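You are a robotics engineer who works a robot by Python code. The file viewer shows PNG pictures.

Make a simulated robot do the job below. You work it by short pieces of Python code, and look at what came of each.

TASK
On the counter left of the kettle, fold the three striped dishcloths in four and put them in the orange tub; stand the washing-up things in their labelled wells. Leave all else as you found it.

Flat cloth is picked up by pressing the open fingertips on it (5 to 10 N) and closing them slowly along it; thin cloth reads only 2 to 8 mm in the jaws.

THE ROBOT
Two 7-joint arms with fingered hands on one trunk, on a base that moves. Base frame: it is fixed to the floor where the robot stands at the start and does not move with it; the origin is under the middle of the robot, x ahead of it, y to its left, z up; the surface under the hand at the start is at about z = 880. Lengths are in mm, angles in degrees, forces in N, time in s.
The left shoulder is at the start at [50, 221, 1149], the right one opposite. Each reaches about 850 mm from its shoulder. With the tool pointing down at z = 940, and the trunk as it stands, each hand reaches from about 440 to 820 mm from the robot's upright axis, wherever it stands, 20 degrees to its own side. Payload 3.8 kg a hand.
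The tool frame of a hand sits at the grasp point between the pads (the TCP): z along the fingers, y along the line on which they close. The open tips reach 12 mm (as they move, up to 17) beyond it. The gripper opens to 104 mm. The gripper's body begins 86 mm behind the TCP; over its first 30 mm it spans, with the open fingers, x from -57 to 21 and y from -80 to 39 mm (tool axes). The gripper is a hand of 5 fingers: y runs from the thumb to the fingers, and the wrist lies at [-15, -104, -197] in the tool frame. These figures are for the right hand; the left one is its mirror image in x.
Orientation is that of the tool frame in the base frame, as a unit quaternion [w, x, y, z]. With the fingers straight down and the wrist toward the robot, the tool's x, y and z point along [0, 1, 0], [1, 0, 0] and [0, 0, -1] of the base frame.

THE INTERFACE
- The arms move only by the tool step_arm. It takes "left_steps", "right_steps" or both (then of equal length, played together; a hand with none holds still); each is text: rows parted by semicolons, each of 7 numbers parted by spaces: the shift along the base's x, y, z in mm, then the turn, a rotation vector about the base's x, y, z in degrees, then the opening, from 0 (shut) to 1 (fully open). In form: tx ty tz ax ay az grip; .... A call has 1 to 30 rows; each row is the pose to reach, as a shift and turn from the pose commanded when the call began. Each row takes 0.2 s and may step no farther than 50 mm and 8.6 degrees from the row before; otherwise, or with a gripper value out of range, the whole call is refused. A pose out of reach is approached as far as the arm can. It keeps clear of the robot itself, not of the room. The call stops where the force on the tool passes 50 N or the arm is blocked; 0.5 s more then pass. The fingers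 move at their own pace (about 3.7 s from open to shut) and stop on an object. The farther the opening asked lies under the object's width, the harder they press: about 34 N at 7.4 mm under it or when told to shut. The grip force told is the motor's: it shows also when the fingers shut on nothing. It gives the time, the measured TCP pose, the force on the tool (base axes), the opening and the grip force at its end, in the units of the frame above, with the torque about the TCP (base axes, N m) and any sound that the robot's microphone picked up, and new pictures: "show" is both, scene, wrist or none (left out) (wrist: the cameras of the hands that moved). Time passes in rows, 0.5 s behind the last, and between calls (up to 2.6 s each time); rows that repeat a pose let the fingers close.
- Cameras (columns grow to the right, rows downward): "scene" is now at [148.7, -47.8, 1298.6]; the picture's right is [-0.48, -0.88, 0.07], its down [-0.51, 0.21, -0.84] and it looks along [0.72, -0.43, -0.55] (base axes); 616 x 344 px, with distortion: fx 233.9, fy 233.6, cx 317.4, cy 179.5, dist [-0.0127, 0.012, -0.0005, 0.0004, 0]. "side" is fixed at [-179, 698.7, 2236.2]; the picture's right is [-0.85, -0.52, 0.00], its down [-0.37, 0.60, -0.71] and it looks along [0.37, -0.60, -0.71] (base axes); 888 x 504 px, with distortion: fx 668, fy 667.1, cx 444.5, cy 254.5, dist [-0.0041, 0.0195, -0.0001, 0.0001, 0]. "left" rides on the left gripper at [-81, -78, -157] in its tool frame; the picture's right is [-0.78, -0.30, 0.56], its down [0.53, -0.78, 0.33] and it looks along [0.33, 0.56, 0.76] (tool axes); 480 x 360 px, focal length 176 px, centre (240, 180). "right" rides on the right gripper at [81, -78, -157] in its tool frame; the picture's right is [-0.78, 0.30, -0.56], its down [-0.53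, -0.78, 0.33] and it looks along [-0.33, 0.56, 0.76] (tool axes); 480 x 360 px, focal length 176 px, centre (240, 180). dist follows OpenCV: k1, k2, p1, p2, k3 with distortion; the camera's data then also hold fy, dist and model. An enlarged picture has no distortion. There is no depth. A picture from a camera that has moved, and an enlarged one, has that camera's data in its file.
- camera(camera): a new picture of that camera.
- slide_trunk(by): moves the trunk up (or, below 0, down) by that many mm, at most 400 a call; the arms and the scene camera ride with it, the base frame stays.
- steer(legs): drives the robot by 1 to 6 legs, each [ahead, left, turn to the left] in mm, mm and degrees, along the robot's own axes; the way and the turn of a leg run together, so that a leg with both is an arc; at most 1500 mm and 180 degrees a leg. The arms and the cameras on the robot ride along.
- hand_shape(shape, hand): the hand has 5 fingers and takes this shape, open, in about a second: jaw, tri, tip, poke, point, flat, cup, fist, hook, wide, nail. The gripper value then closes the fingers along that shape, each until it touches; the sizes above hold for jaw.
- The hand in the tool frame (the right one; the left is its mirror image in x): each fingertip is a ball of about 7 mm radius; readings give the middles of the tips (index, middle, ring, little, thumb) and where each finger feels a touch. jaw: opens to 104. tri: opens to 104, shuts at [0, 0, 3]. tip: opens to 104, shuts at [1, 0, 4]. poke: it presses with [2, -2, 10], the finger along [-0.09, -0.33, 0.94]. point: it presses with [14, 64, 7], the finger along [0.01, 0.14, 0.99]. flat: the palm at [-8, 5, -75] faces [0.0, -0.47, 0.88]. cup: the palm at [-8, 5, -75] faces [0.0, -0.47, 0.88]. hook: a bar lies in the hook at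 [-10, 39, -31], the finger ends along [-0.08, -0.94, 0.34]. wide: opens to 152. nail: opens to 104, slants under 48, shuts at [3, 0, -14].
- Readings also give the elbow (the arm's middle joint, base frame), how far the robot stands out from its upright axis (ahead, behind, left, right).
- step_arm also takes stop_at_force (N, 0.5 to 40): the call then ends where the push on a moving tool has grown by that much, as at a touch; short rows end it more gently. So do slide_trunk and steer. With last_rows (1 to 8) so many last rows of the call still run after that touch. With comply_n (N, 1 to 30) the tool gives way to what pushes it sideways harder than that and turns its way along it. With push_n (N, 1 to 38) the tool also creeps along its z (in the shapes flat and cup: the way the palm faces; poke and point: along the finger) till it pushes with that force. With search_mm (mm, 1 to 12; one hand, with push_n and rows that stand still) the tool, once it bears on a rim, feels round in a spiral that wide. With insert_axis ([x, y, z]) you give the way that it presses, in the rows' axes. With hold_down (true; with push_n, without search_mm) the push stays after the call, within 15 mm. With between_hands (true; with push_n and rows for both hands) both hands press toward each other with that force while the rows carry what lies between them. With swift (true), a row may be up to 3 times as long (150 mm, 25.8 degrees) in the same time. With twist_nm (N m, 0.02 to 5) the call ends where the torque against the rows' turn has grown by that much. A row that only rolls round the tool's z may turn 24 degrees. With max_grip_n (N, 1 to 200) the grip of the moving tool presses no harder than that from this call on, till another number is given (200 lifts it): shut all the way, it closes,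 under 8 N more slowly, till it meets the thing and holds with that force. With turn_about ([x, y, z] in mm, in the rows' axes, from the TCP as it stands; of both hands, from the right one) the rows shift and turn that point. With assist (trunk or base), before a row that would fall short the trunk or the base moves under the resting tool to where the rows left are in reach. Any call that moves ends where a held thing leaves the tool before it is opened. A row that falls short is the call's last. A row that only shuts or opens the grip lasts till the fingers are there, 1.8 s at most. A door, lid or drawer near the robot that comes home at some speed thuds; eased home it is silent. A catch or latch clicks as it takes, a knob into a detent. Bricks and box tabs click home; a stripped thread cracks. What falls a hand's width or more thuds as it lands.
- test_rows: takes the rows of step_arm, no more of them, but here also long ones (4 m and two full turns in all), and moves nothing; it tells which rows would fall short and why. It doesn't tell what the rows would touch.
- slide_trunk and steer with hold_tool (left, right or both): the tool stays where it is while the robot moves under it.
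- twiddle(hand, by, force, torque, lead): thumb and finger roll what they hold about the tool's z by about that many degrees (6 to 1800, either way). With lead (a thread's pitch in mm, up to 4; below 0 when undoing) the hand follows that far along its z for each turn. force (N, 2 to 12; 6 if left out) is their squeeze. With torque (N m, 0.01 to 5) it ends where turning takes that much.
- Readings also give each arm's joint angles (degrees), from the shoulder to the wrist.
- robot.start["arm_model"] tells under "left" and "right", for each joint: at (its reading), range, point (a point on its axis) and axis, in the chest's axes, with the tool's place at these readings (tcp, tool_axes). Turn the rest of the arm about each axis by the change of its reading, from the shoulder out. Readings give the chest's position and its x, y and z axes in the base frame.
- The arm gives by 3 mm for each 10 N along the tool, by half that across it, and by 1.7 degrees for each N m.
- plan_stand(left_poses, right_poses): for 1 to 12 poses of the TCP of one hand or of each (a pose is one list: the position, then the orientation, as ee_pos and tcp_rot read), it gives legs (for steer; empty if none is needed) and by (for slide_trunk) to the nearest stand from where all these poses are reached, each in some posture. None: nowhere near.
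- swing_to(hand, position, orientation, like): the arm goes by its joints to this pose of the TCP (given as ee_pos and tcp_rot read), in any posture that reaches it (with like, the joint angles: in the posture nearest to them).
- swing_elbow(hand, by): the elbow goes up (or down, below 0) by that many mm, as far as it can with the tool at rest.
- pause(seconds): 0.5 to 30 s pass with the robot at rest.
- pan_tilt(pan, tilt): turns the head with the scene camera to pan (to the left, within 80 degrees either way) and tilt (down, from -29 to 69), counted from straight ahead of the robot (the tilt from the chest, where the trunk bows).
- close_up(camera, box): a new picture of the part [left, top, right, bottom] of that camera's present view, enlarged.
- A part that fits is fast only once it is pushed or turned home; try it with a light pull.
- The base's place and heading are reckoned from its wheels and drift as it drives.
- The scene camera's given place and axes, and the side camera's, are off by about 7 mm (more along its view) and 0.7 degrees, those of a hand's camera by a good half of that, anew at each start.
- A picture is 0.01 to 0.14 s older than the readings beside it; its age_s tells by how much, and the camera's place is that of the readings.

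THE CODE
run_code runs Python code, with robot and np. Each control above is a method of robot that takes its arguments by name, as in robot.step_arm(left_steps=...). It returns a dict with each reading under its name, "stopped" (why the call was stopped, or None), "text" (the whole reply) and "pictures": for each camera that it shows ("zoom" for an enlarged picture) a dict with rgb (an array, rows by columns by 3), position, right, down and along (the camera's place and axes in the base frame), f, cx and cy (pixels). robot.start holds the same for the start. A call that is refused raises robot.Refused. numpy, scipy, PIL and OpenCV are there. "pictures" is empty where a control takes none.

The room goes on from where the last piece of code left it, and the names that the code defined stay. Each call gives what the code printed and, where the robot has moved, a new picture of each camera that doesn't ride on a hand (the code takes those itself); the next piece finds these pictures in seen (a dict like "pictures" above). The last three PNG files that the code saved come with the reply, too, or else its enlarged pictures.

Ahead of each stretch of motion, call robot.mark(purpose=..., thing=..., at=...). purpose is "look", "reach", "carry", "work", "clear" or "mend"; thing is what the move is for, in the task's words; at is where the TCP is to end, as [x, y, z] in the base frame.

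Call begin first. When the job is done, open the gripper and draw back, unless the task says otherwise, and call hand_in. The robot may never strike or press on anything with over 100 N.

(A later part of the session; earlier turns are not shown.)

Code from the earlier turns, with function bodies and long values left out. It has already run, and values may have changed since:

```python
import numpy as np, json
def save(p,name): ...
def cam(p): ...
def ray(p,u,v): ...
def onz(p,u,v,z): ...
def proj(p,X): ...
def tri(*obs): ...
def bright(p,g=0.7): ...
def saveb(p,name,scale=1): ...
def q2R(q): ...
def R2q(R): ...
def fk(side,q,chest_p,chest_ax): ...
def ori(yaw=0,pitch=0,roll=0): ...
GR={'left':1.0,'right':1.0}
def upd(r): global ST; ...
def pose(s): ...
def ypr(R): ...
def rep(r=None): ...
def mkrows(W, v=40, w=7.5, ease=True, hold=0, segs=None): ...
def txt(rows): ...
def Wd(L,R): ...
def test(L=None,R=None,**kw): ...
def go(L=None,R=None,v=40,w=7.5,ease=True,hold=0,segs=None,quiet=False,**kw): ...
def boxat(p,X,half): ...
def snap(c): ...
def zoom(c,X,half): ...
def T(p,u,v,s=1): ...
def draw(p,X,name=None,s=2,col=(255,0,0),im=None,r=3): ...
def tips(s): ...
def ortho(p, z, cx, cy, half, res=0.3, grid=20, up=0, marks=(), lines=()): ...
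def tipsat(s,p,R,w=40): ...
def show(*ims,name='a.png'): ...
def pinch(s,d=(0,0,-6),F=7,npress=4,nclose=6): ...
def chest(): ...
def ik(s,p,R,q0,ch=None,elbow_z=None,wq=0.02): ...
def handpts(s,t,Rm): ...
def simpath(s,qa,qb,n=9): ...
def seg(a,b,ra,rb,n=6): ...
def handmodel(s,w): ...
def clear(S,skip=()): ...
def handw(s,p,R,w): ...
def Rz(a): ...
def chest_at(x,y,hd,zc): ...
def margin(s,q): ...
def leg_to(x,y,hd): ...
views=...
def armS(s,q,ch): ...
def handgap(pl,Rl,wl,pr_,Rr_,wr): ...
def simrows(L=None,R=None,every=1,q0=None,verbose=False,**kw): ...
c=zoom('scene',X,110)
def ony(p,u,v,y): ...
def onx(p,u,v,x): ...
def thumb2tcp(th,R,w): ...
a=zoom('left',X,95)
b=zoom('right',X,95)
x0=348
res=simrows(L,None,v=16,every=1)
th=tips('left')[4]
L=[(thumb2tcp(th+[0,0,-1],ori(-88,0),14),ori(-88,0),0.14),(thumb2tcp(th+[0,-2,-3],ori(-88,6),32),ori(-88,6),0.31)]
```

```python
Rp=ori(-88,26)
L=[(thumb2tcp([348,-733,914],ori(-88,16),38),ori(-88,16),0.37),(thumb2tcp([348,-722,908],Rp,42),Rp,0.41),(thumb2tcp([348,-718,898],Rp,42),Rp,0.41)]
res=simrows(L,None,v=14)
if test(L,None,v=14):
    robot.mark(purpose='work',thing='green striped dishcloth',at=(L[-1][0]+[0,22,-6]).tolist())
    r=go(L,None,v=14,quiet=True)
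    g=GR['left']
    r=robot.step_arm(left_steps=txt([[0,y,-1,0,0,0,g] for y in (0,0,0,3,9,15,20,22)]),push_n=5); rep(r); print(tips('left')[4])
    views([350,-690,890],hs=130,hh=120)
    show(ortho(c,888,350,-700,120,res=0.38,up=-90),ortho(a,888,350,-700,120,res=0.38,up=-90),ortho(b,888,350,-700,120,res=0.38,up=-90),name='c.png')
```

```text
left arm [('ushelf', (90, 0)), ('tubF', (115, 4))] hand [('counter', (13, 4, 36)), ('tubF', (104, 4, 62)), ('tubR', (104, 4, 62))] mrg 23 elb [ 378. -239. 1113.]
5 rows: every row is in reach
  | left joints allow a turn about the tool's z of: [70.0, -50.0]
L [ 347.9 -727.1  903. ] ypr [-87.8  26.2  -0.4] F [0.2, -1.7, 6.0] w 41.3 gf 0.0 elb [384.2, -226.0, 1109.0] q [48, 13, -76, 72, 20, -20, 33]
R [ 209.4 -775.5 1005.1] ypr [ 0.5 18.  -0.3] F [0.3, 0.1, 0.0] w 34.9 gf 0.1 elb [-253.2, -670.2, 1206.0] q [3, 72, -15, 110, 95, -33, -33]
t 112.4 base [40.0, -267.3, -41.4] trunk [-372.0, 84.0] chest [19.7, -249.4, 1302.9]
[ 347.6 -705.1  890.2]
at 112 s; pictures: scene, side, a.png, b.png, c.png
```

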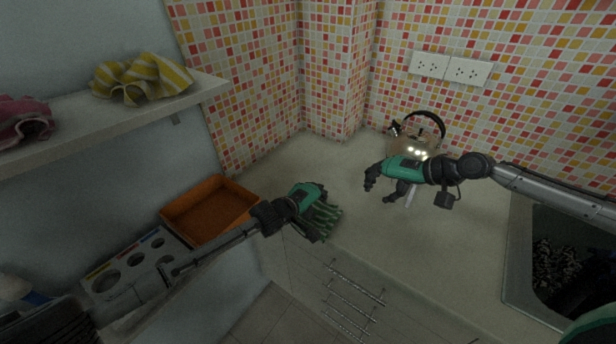

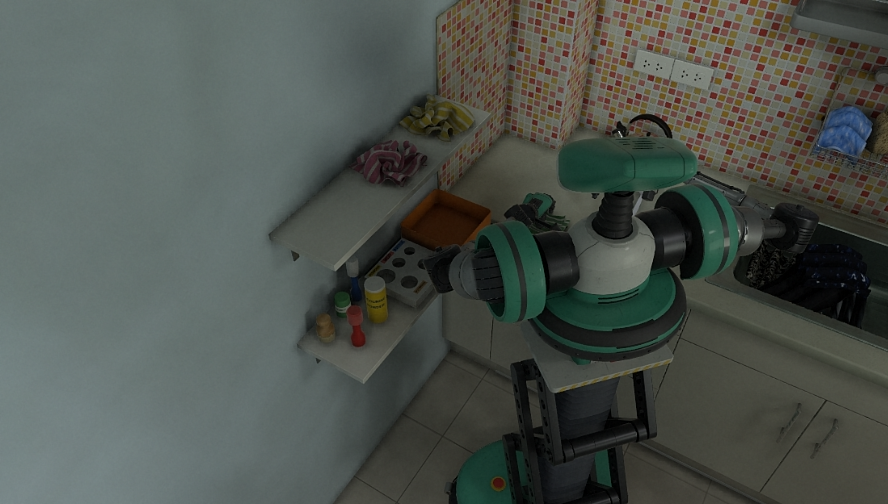

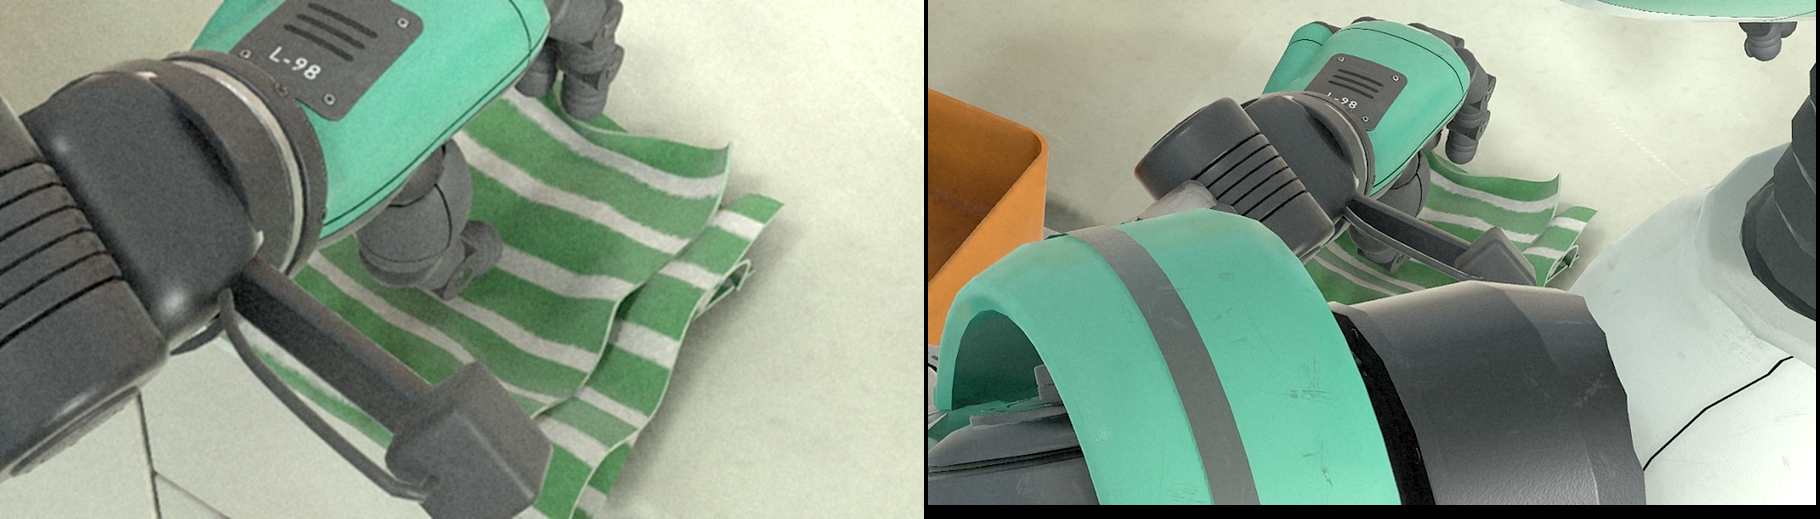

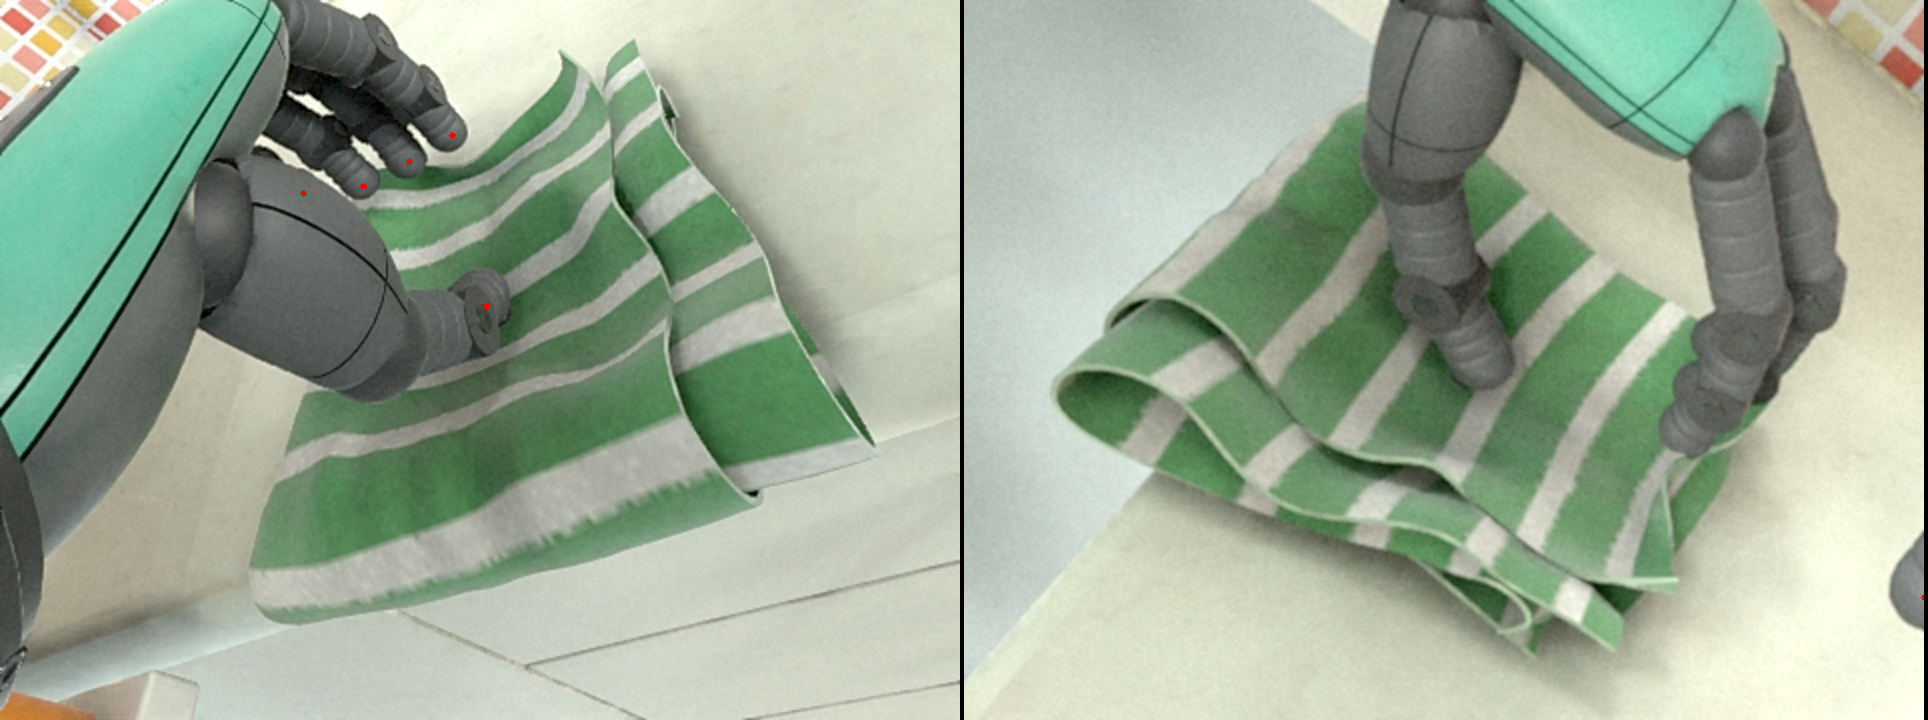

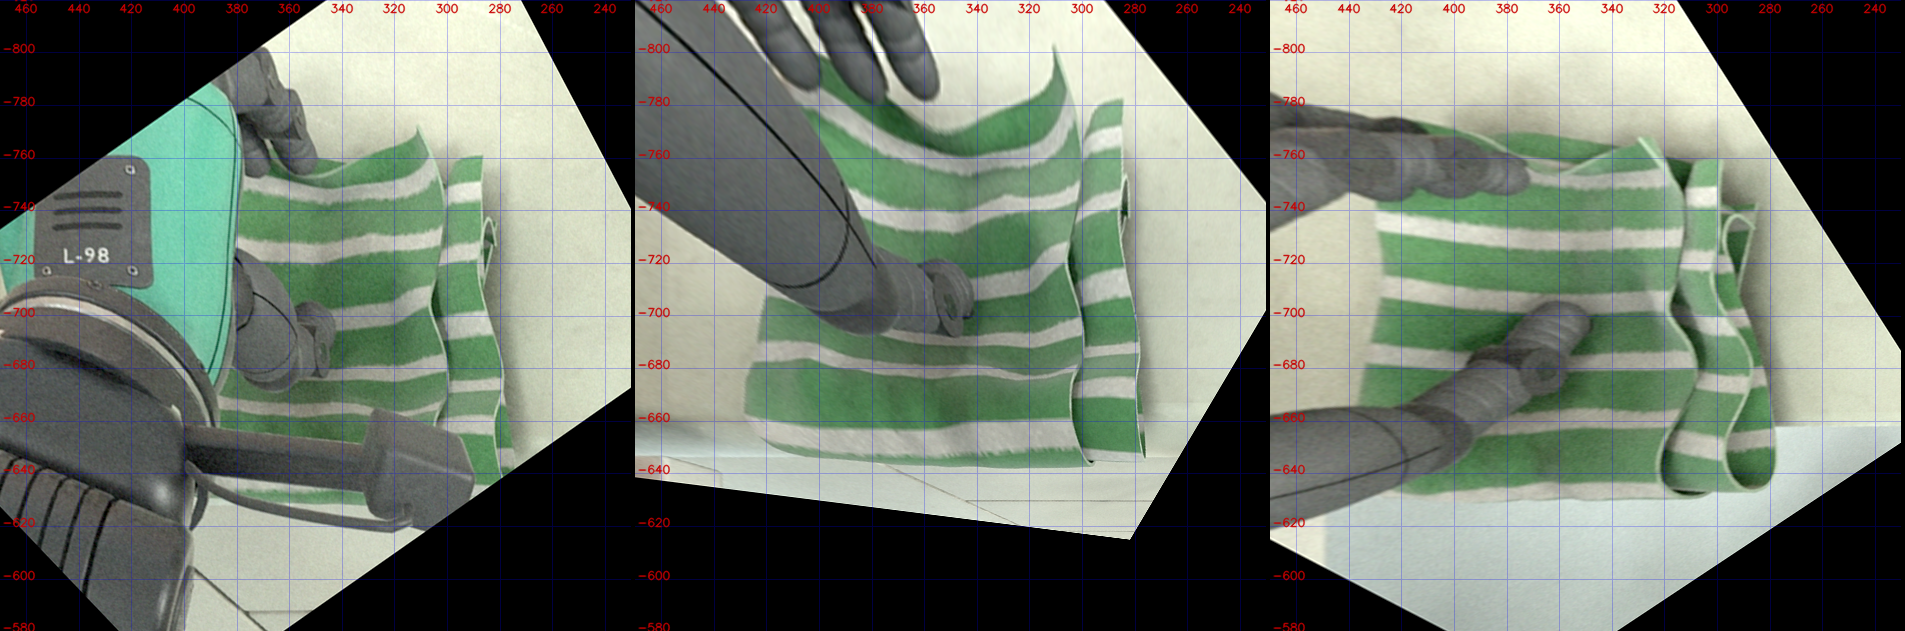

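```python
g=GR['left']
robot.mark(purpose='work',thing='green striped dishcloth',at=[348,-718,903])
r=robot.step_arm(left_steps=txt([[0,y,0,0,0,0,g] for y in (4,9)])); upd(r)
Rg=ori(-88,66)
L=[([348,-716,925],ori(-88,30),0.41),([350,-670,950],ori(-88,45),0.44),([352,-610,925],ori(-88,60),0.48),([352,-600,893],Rg,0.48)]
res=simrows(L,None,v=26)
if test(L,None,v=26) and res['left'][0]>15:
    robot.mark(purpose='reach',thing='green striped dishcloth',at=[352,-600,893])
    r=go(L,None,v=26)
    X=[350,-650,885]
    a=zoom('left',X,110); b=zoom('right',[350,-680,885],120); c=zoom('scene',[350,-690,885],130)
    pts=[[352,-650,888]]
    show(draw(a,pts,s=1.8),draw(b,pts,s=1.8)); draw(c,pts,s=1.8,name='b.png')
    show(ortho(c,888,350,-700,120,res=0.38,up=-90),ortho(b,888,350,-700,120,res=0.38,up=-90),name='c.png')
```

```text
left arm [('lshelf', (67, 7)), ('holder', (79, 6))] hand [('counter', (15, 0, 36)), ('lshelf', (70, 7, 64)), ('tubF', (71, 7, 57))] mrg 38 elb [ 280.  -92. 1022.]
8 rows: every row is in reach
  | left joints allow a turn about the tool's z of: [240.0, -40.0]
L [ 352.9 -598.6  887.8] ypr [-88.1  66.    0.4] F [0.3, -0.9, 0.4] w 49.6 gf 0.0 elb [269.0, -94.2, 1018.1] q [5, 15, -38, 74, -7, 37, 22]
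R [ 209.7 -775.7 1005.1] ypr [ 0.4 18.  -0.2] F [0.3, 0.0, 0.2] w 34.9 gf 0.1 elb [-253.2, -670.2, 1206.0] q [3, 72, -15, 110, 95, -33, -33]
t 115.4 base [40.0, -267.3, -41.4] trunk [-372.0, 84.0] chest [20.3, -249.7, 1302.7]
at 115 s; pictures: scene, side, a.png, b.png, c.png
```

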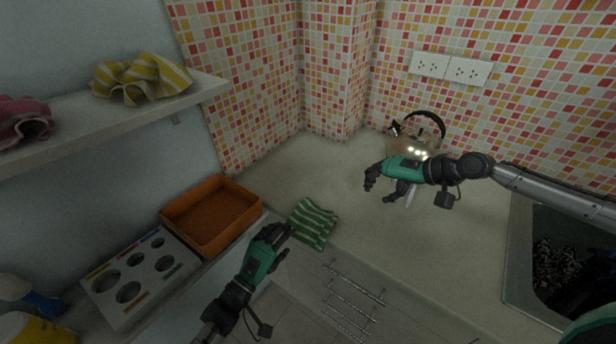

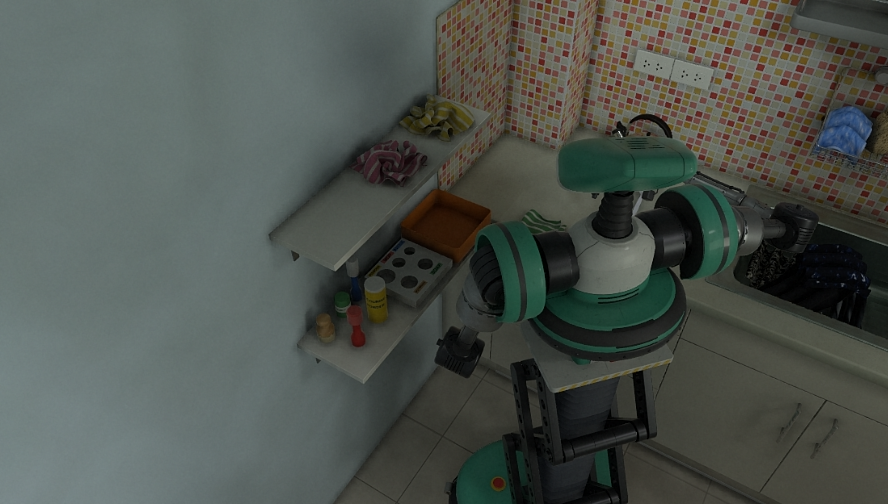

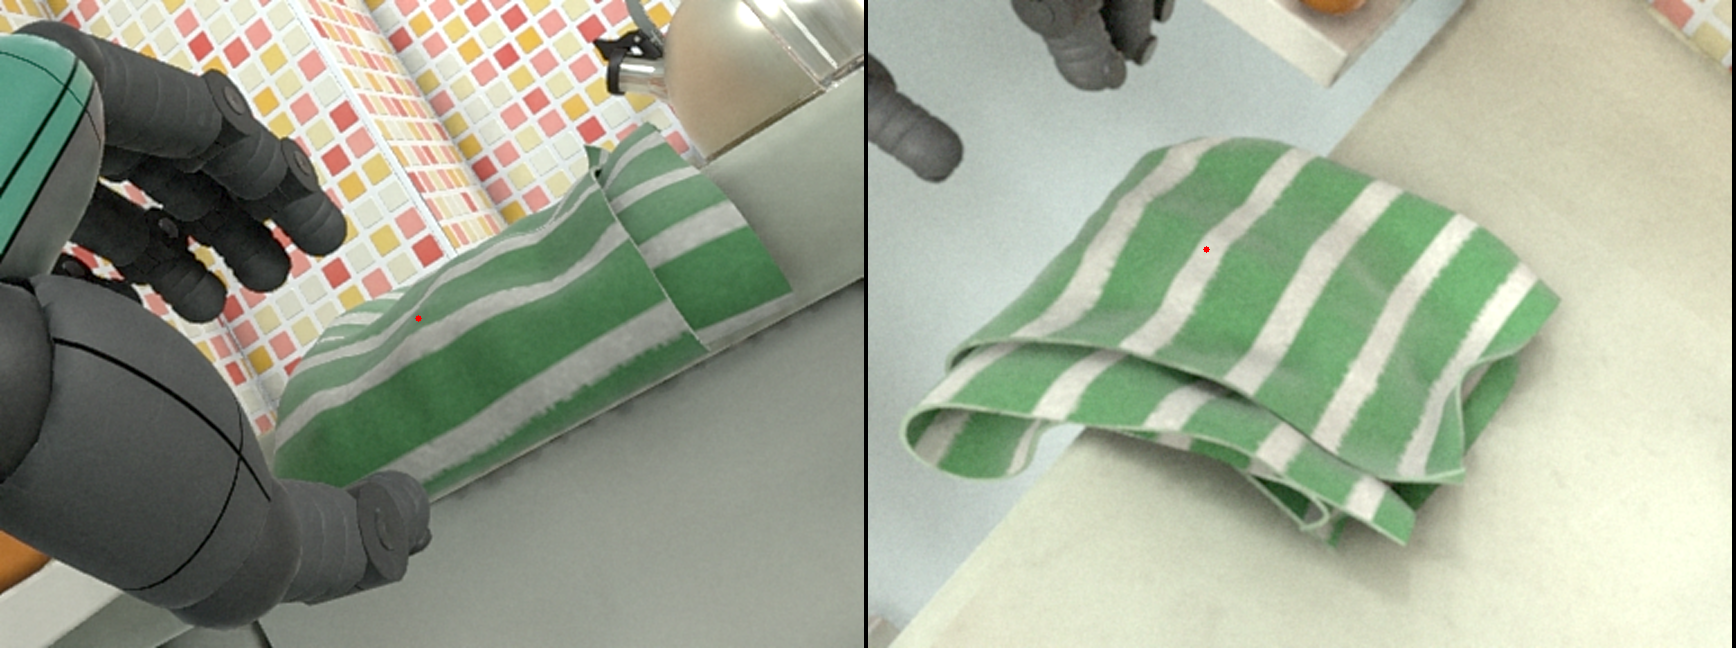

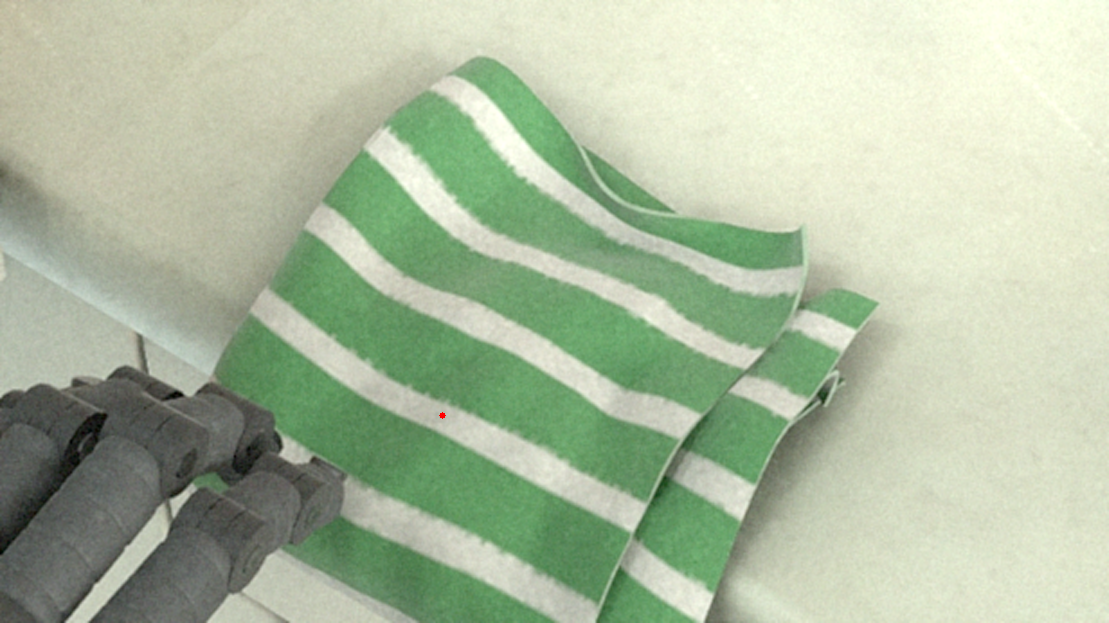

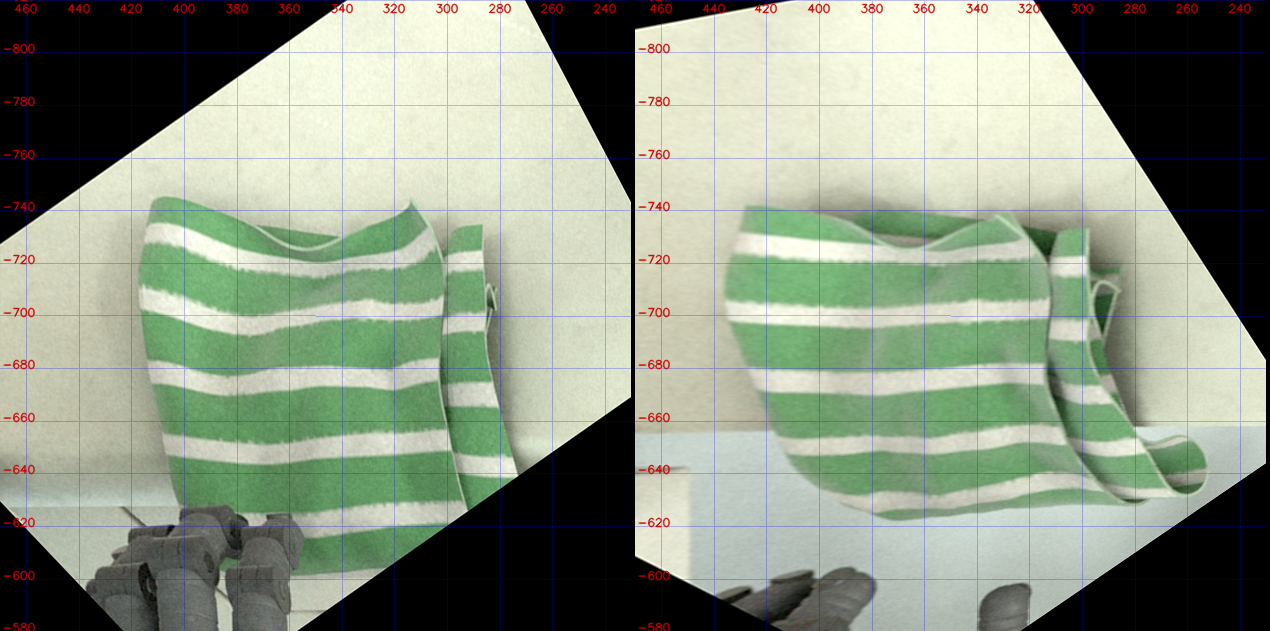

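```python
a_old,b_old=a,b
a=zoom('left',[350,-650,885],110); b=zoom('right',[350,-680,885],120)
print(np.abs(a['rgb'].astype(float)-a_old['rgb']).mean(),np.abs(b['rgb'].astype(float)-b_old['rgb']).mean())
show(draw(a,[[352,-650,888]],s=1.8),draw(b,[[352,-650,888]],s=1.8))
print('spine low',tri(T(a,791,293,1.8),T(b,965-868,474,1.8)), ony(a,560/1.8,432/1.8,-640))
```

```text
1.6116415895061729 3.515746527777778
spine low (array([ 275.7, -640.4,  853.6]), [2.2, 2.2]) [ 332.4 -640.   848.8]
at 115 s; pictures: a.png
```

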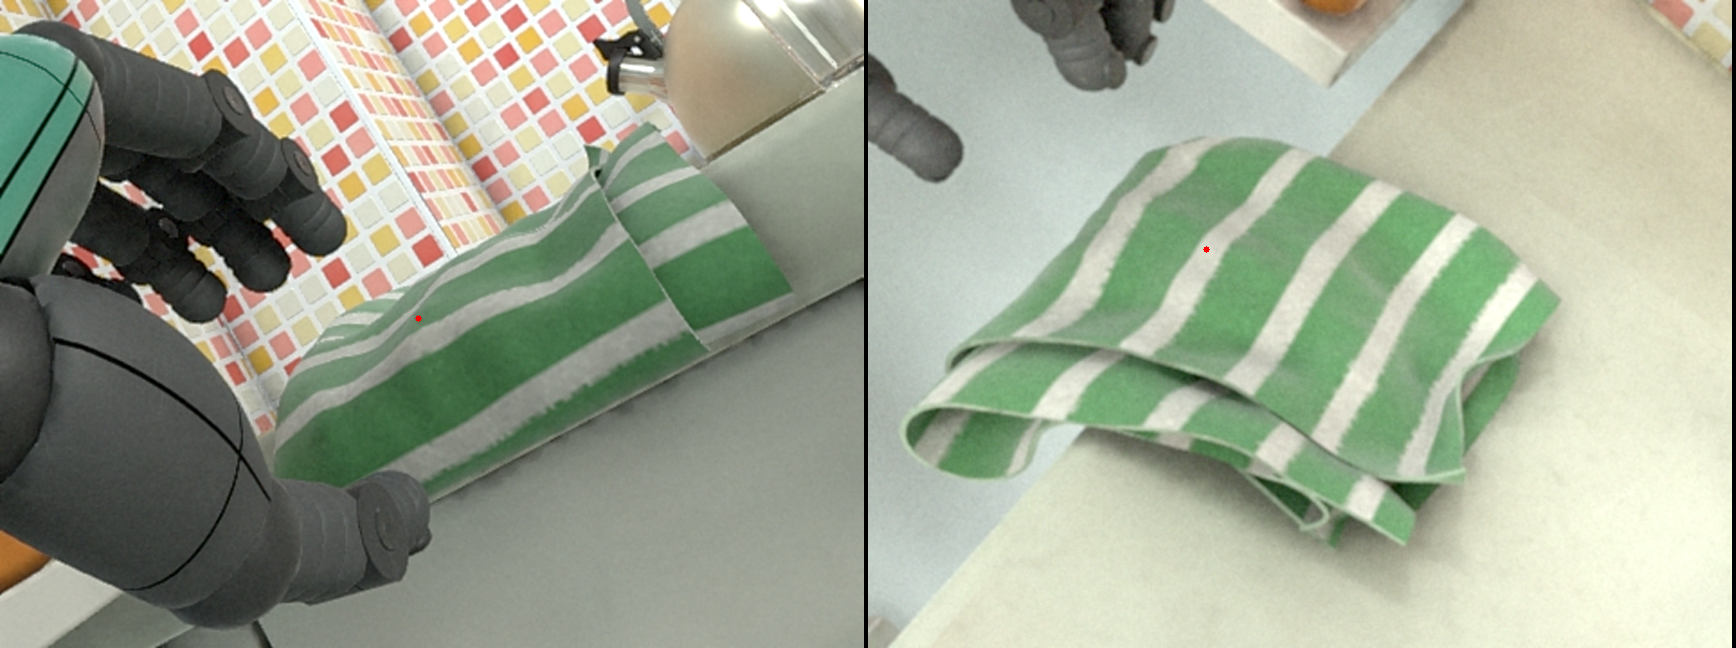

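```python
Rg=ori(-88,70); xg=354
L=[(thumb2tcp([xg,-600,835],Rg,70),Rg,0.70),(thumb2tcp([xg,-648,830],Rg,78),Rg,0.76),(thumb2tcp([xg,-648,852],Rg,66),Rg,0.63),(thumb2tcp([xg,-644,868],Rg,44),Rg,0.42),(thumb2tcp([xg,-640,878],Rg,20),Rg,0.19),(thumb2tcp([xg,-638,882],Rg,5),Rg,0.0)]
sg=[3,3,3,4,4,3]
res=simrows(L,None,v=18,segs=sg,ease=False,every=2)
if test(L,None,v=18,segs=sg,ease=False):
    robot.mark(purpose='reach',thing='green striped dishcloth',at=L[-1][0].tolist())
    r=go(L,None,v=18,segs=sg,ease=False,hold=2,max_grip_n=14); print(r['left_fingertips'])
    a=zoom('left',[350,-650,885],110); b=zoom('right',[350,-680,885],120)
    show(draw(a,tips('left'),s=1.8),draw(b,tips('left'),s=1.8))
```

```text
left arm [('lshelf', (64, 8)), ('tubL', (71, 8))] hand [('counter', (9, 6, 36)), ('lshelf', (67, 2, 62)), ('tubF', (68, 2, 57))] mrg 26 elb [ 269. -142. 1020.]
20 rows: every row is in reach
  | left_mean force: [0.13, -0.73, 0.42]
  | right_mean force: [0.21, 0.16, 0.37]
  | left joints allow a turn about the tool's z of: [240.0, -40.0]
L [ 353.5 -637.3  892.3] ypr [-88.4  69.6   0.3] F [0.1, -0.8, 0.4] w 0.0 gf 14.0 elb [269.0, -141.0, 1020.0] q [12, 8, -39, 63, -8, 43, 21]
R [ 209.7 -775.7 1005. ] ypr [ 0.4 18.  -0.2] F [0.2, 0.2, 0.5] w 34.9 gf 0.1 elb [-253.2, -670.2, 1206.0] q [3, 72, -15, 110, 95, -33, -33]
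t 120.3 base [40.0, -267.3, -41.4] trunk [-372.0, 84.0] chest [20.3, -249.7, 1302.7]
[[-7.2, 3.9, 4.9], [11.3, 4.9, 4.6], [28.1, 0.3, 1.4], [41.5, 2.5, -12.8], [0.4, -11.0, 5.1]]
at 121 s; pictures: scene, side, a.png
```

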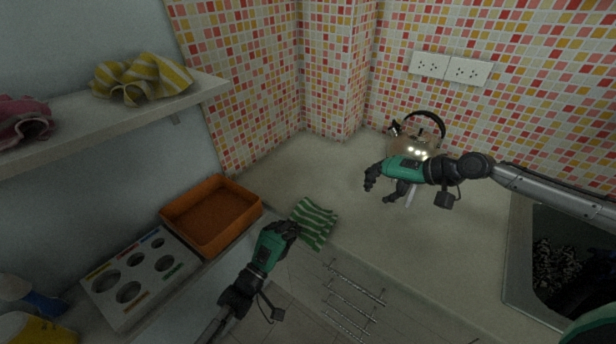

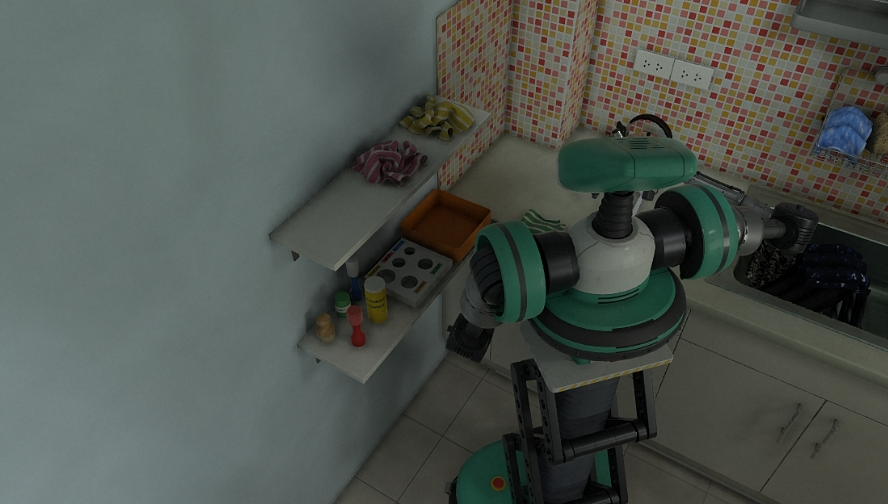

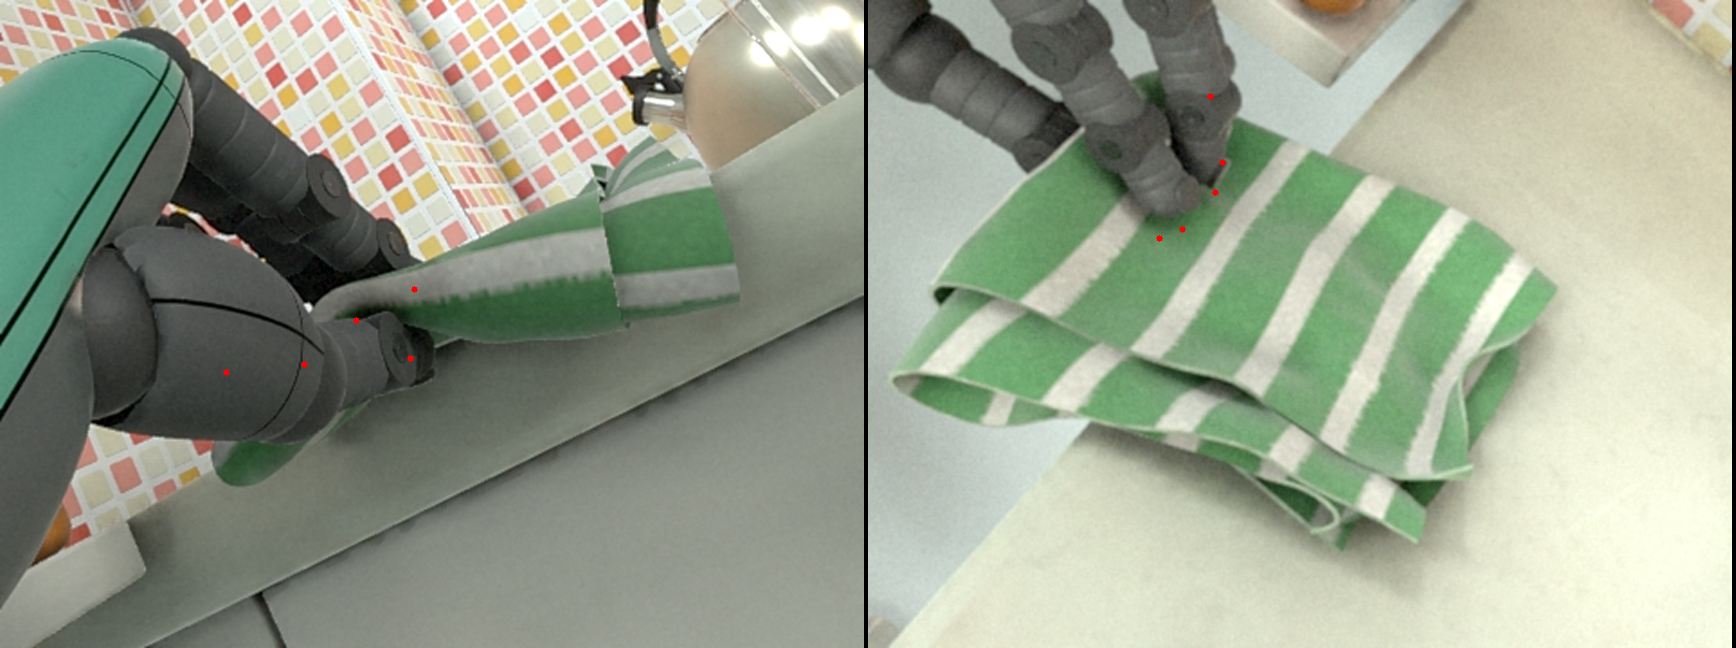

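```python
L=[([355,-648,945],ori(-86,66),0),([390,-640,1030],ori(-65,62),0),([480,-580,1062],ori(-32,58),0),([578,-537,1055],ori(-6,56),0)]
res=simrows(L,None,v=28,every=2,verbose=True); test(L,None,v=28)
L2=L+[([572,-537,990],ori(-4,48),0),([548,-537,945],ori(-3,32),0),([540,-537,928],ori(-3,18),0)]
res=simrows(L2,None,v=28,every=2,verbose=True); test(L2,None,v=28)
```

```text
0 [ 354. -641.  905.] [ 11.  10. -39.  67.  -8.  38.  22.] [ 271. -135. 1020.] 0
2 [ 356. -648.  954.] [  8.  12. -38.  83.  -8.  23.  22.] [ 271. -115. 1018.] 0
4 [ 376. -644. 1012.] [ -0.   4. -29.  98. -12.   5.  16.] [ 214. -116. 1009.] 0
6 [ 406. -632. 1041.] [ -8. -13. -21. 105. -22.  -2.   7.] [ 132. -153. 1019.] 0
8 [ 448. -601. 1058.] [-11. -21. -19. 108. -84. -10.  59.] [ 100. -176. 1033.] 0
10 [ 494. -573. 1062.] [ -6. -21. -18. 105. -96. -26.  70.] [ 116. -190. 1032.] 0
12 [ 544. -550. 1060.] [   2.  -21.  -16.   98. -100.  -40.   74.] [ 145. -214. 1033.] 0
14 [ 578. -537. 1055.] [   8.  -21.  -13.   91. -102.  -47.   76.] [ 169. -233. 1037.] 0
14 [ 578. -537. 1055.] [   8.  -21.  -13.   91. -102.  -47.   76.] [ 169. -233. 1037.] 0
left arm [('lshelf', (65, 0)), ('tubF', (73, 0))] hand [('counter', (22, 0, 36)), ('brk2', (52, 14, 5)), ('lshelf', (68, 0, 64))] mrg 2 elb [ 169. -233. 1037.]
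15 rows: every row is in reach
0 [ 354. -641.  905.] [ 11.  10. -39.  67.  -8.  39.  22.] [ 271. -135. 1020.] 0
2 [ 356. -648.  953.] [  9.  12. -38.  83.  -8.  23.  22.] [ 271. -115. 1018.] 0
4 [ 376. -644. 1011.] [ -0.   5. -30.  98. -12.   6.  16.] [ 216. -115. 1009.] 0
6 [ 405. -633. 1041.] [ -8. -12. -21. 104. -22.  -2.   7.] [ 135. -151. 1018.] 0
8 [ 445. -603. 1057.] [-11. -21. -19. 107. -83. -10.  58.] [  99. -176. 1033.] 0
10 [ 492. -574. 1062.] [ -7. -21. -18. 105. -96. -25.  69.] [ 115. -189. 1032.] 0
12 [ 556. -546. 1059.] [   3.  -21.  -14.   96. -102.  -41.   75.] [ 152. -219. 1033.] 0
14 [ 578. -537. 1046.] [   8.  -21.  -12.   90. -101.  -48.   77.] [ 170. -234. 1038.] 0
16 [ 571. -537.  985.] [  9. -21. -12.  84. -96. -52.  78.] [ 172. -235. 1038.] 0
18 [ 549. -537.  947.] [  9. -21. -13.  85. -79. -58.  67.] [ 174. -237. 1039.] 0
20 [ 541. -537.  930.] [ 12. -21. -11.  86. -65. -64.  57.] [ 185. -246. 1042.] 0
21 [ 540. -537.  928.] [ 14. -21. -10.  86. -61. -66.  54.] [ 189. -249. 1044.] 0
left arm [('lshelf', (65, 0)), ('tubF', (73, 0))] hand [('tubF', (10, 20, 41)), ('counter', (22, 0, 36)), ('lshelf', (38, 21, 36))] mrg 2 elb [ 189. -249. 1044.]
22 rows: every row is in reach
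at 121 s; pictures: scene, side
```

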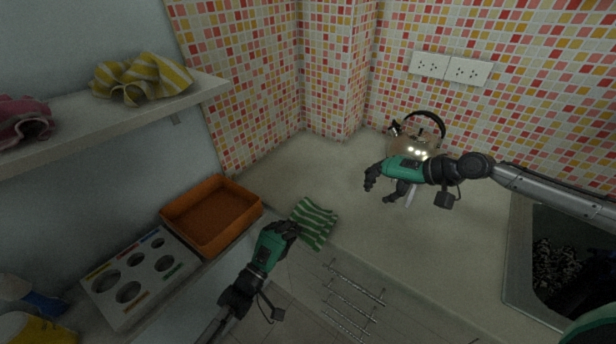

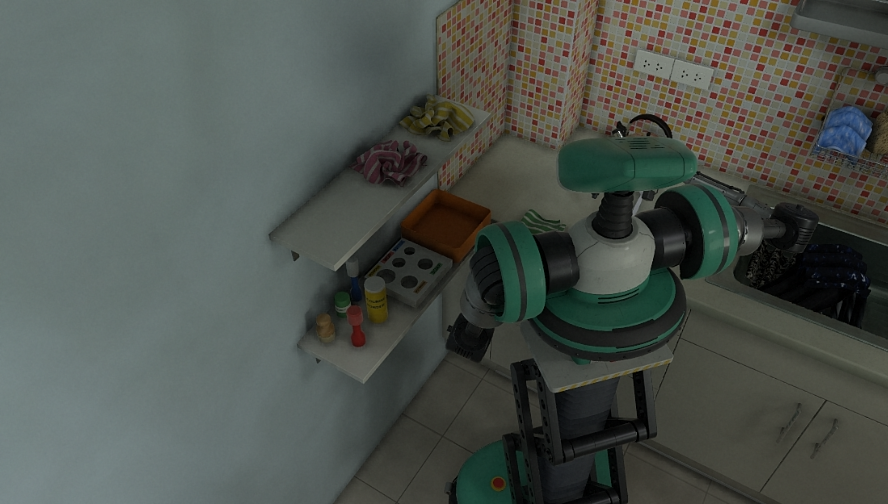

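```python
L=[([355,-650,945],ori(-87,58),0),([375,-650,1020],ori(-78,40),0),([470,-590,1065],ori(-38,38),0),([582,-537,1058],ori(-8,44),0)]
L2=L+[([578,-537,990],ori(-4,40),0),([552,-537,945],ori(-3,28),0),([542,-537,928],ori(-3,18),0)]
res=simrows(L2,None,v=28,every=2,verbose=True); test(L2,None,v=28)
```

```text
0 [ 354. -641.  904.] [ 11.  10. -39.  69.  -8.  36.  22.] [ 273. -132. 1020.] 0
2 [ 355. -650.  950.] [ 13.  18. -44.  88.  -6.  10.  27.] [ 303. -108. 1029.] 0
4 [ 368. -650. 1006.] [ 21.  23. -48. 105.   4. -24.  27.] [ 345. -113. 1050.] 0
6 [ 390. -645. 1035.] [ 19.  18. -43. 110.  -4. -37.  31.] [ 325. -125. 1039.] 0
8 [ 422. -622. 1055.] [ 14.  12. -38. 114. -20. -49.  37.] [ 292. -136. 1026.] 0
10 [ 461. -595. 1065.] [ 13.   7. -36. 114. -34. -59.  42.] [ 271. -152. 1022.] 0
12 [ 512. -569. 1064.] [ 15.   4. -33. 109. -46. -65.  50.] [ 268. -167. 1024.] 0
14 [ 569. -543. 1061.] [ 18.   3. -31. 100. -57. -69.  60.] [ 278. -182. 1030.] 0
16 [ 582. -537. 1044.] [ 20.   1. -30.  94. -62. -72.  66.] [ 277. -195. 1034.] 0
18 [ 576. -537.  983.] [ 19.  -1. -30.  86. -63. -72.  73.] [ 268. -198. 1032.] 0
20 [ 549. -537.  941.] [ 17.  -5. -27.  85. -54. -75.  68.] [ 251. -209. 1031.] 0
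22 [ 542. -537.  928.] [ 18.  -7. -24.  85. -48. -77.  63.] [ 249. -217. 1034.] 0
22 [ 542. -537.  928.] [ 18.  -7. -24.  85. -48. -77.  63.] [ 249. -217. 1034.] 0
left arm [('lshelf', (65, 0)), ('tubF', (73, 0))] hand [('tubF', (12, 22, 41)), ('counter', (21, 0, 36)), ('lshelf', (38, 22, 36))] mrg 16 elb [ 249. -217. 1034.]
23 rows: every row is in reach
at 121 s; pictures: scene, side
```

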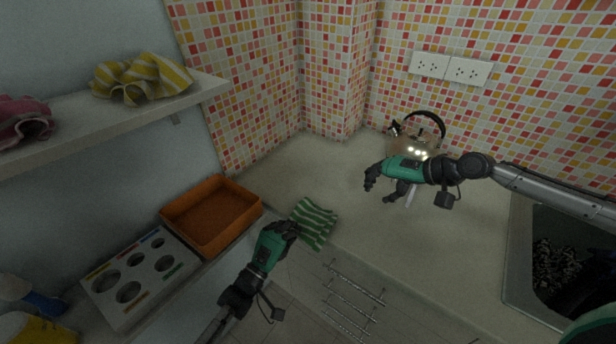

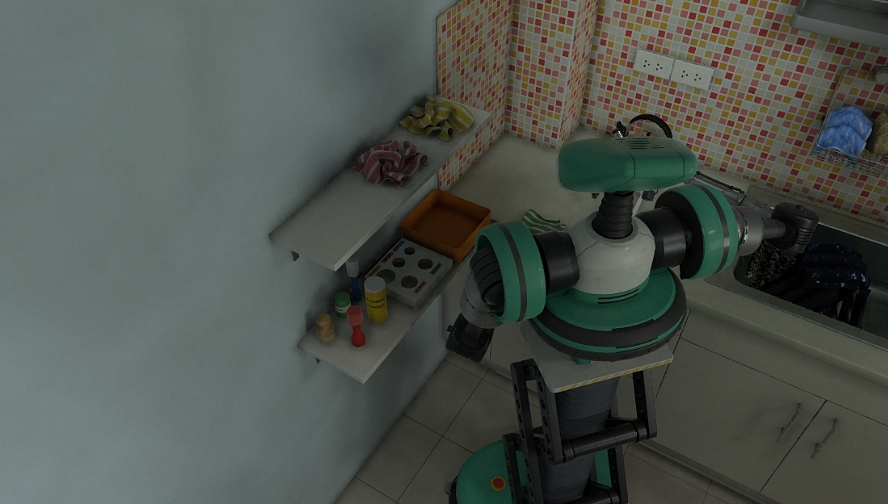

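```python
robot.mark(purpose='carry',thing='green striped dishcloth',at=[582,-537,1058])
r=go(L,None,v=28)
views([585,-537,960],hs=190,hh=None)
show(ortho(a,939,578,-537,130,res=0.4,up=0),ortho(c,939,578,-537,130,res=0.4,up=0),name='c.png')
```

```text
| left joints allow a turn about the tool's z of: [280.0, -120.0]
L [ 583.1 -537.8 1058.9] ypr [-8.1 44.2 -0.1] F [-0.7, -0.3, 0.1] w 0.0 gf 14.2 elb [334.0, -175.0, 1051.2] q [27, 12, -41, 97, -51, -81, 70]
R [ 209.6 -775.8 1005. ] ypr [ 0.4 18.  -0.2] F [0.1, 0.0, 0.3] w 34.9 gf 0.1 elb [-254.1, -670.0, 1205.1] q [3, 72, -15, 111, 95, -33, -33]
t 124.4 base [40.0, -267.3, -41.4] trunk [-372.0, 84.0] chest [20.4, -250.0, 1301.7]
at 125 s; pictures: scene, side, a.png, b.png, c.png
```

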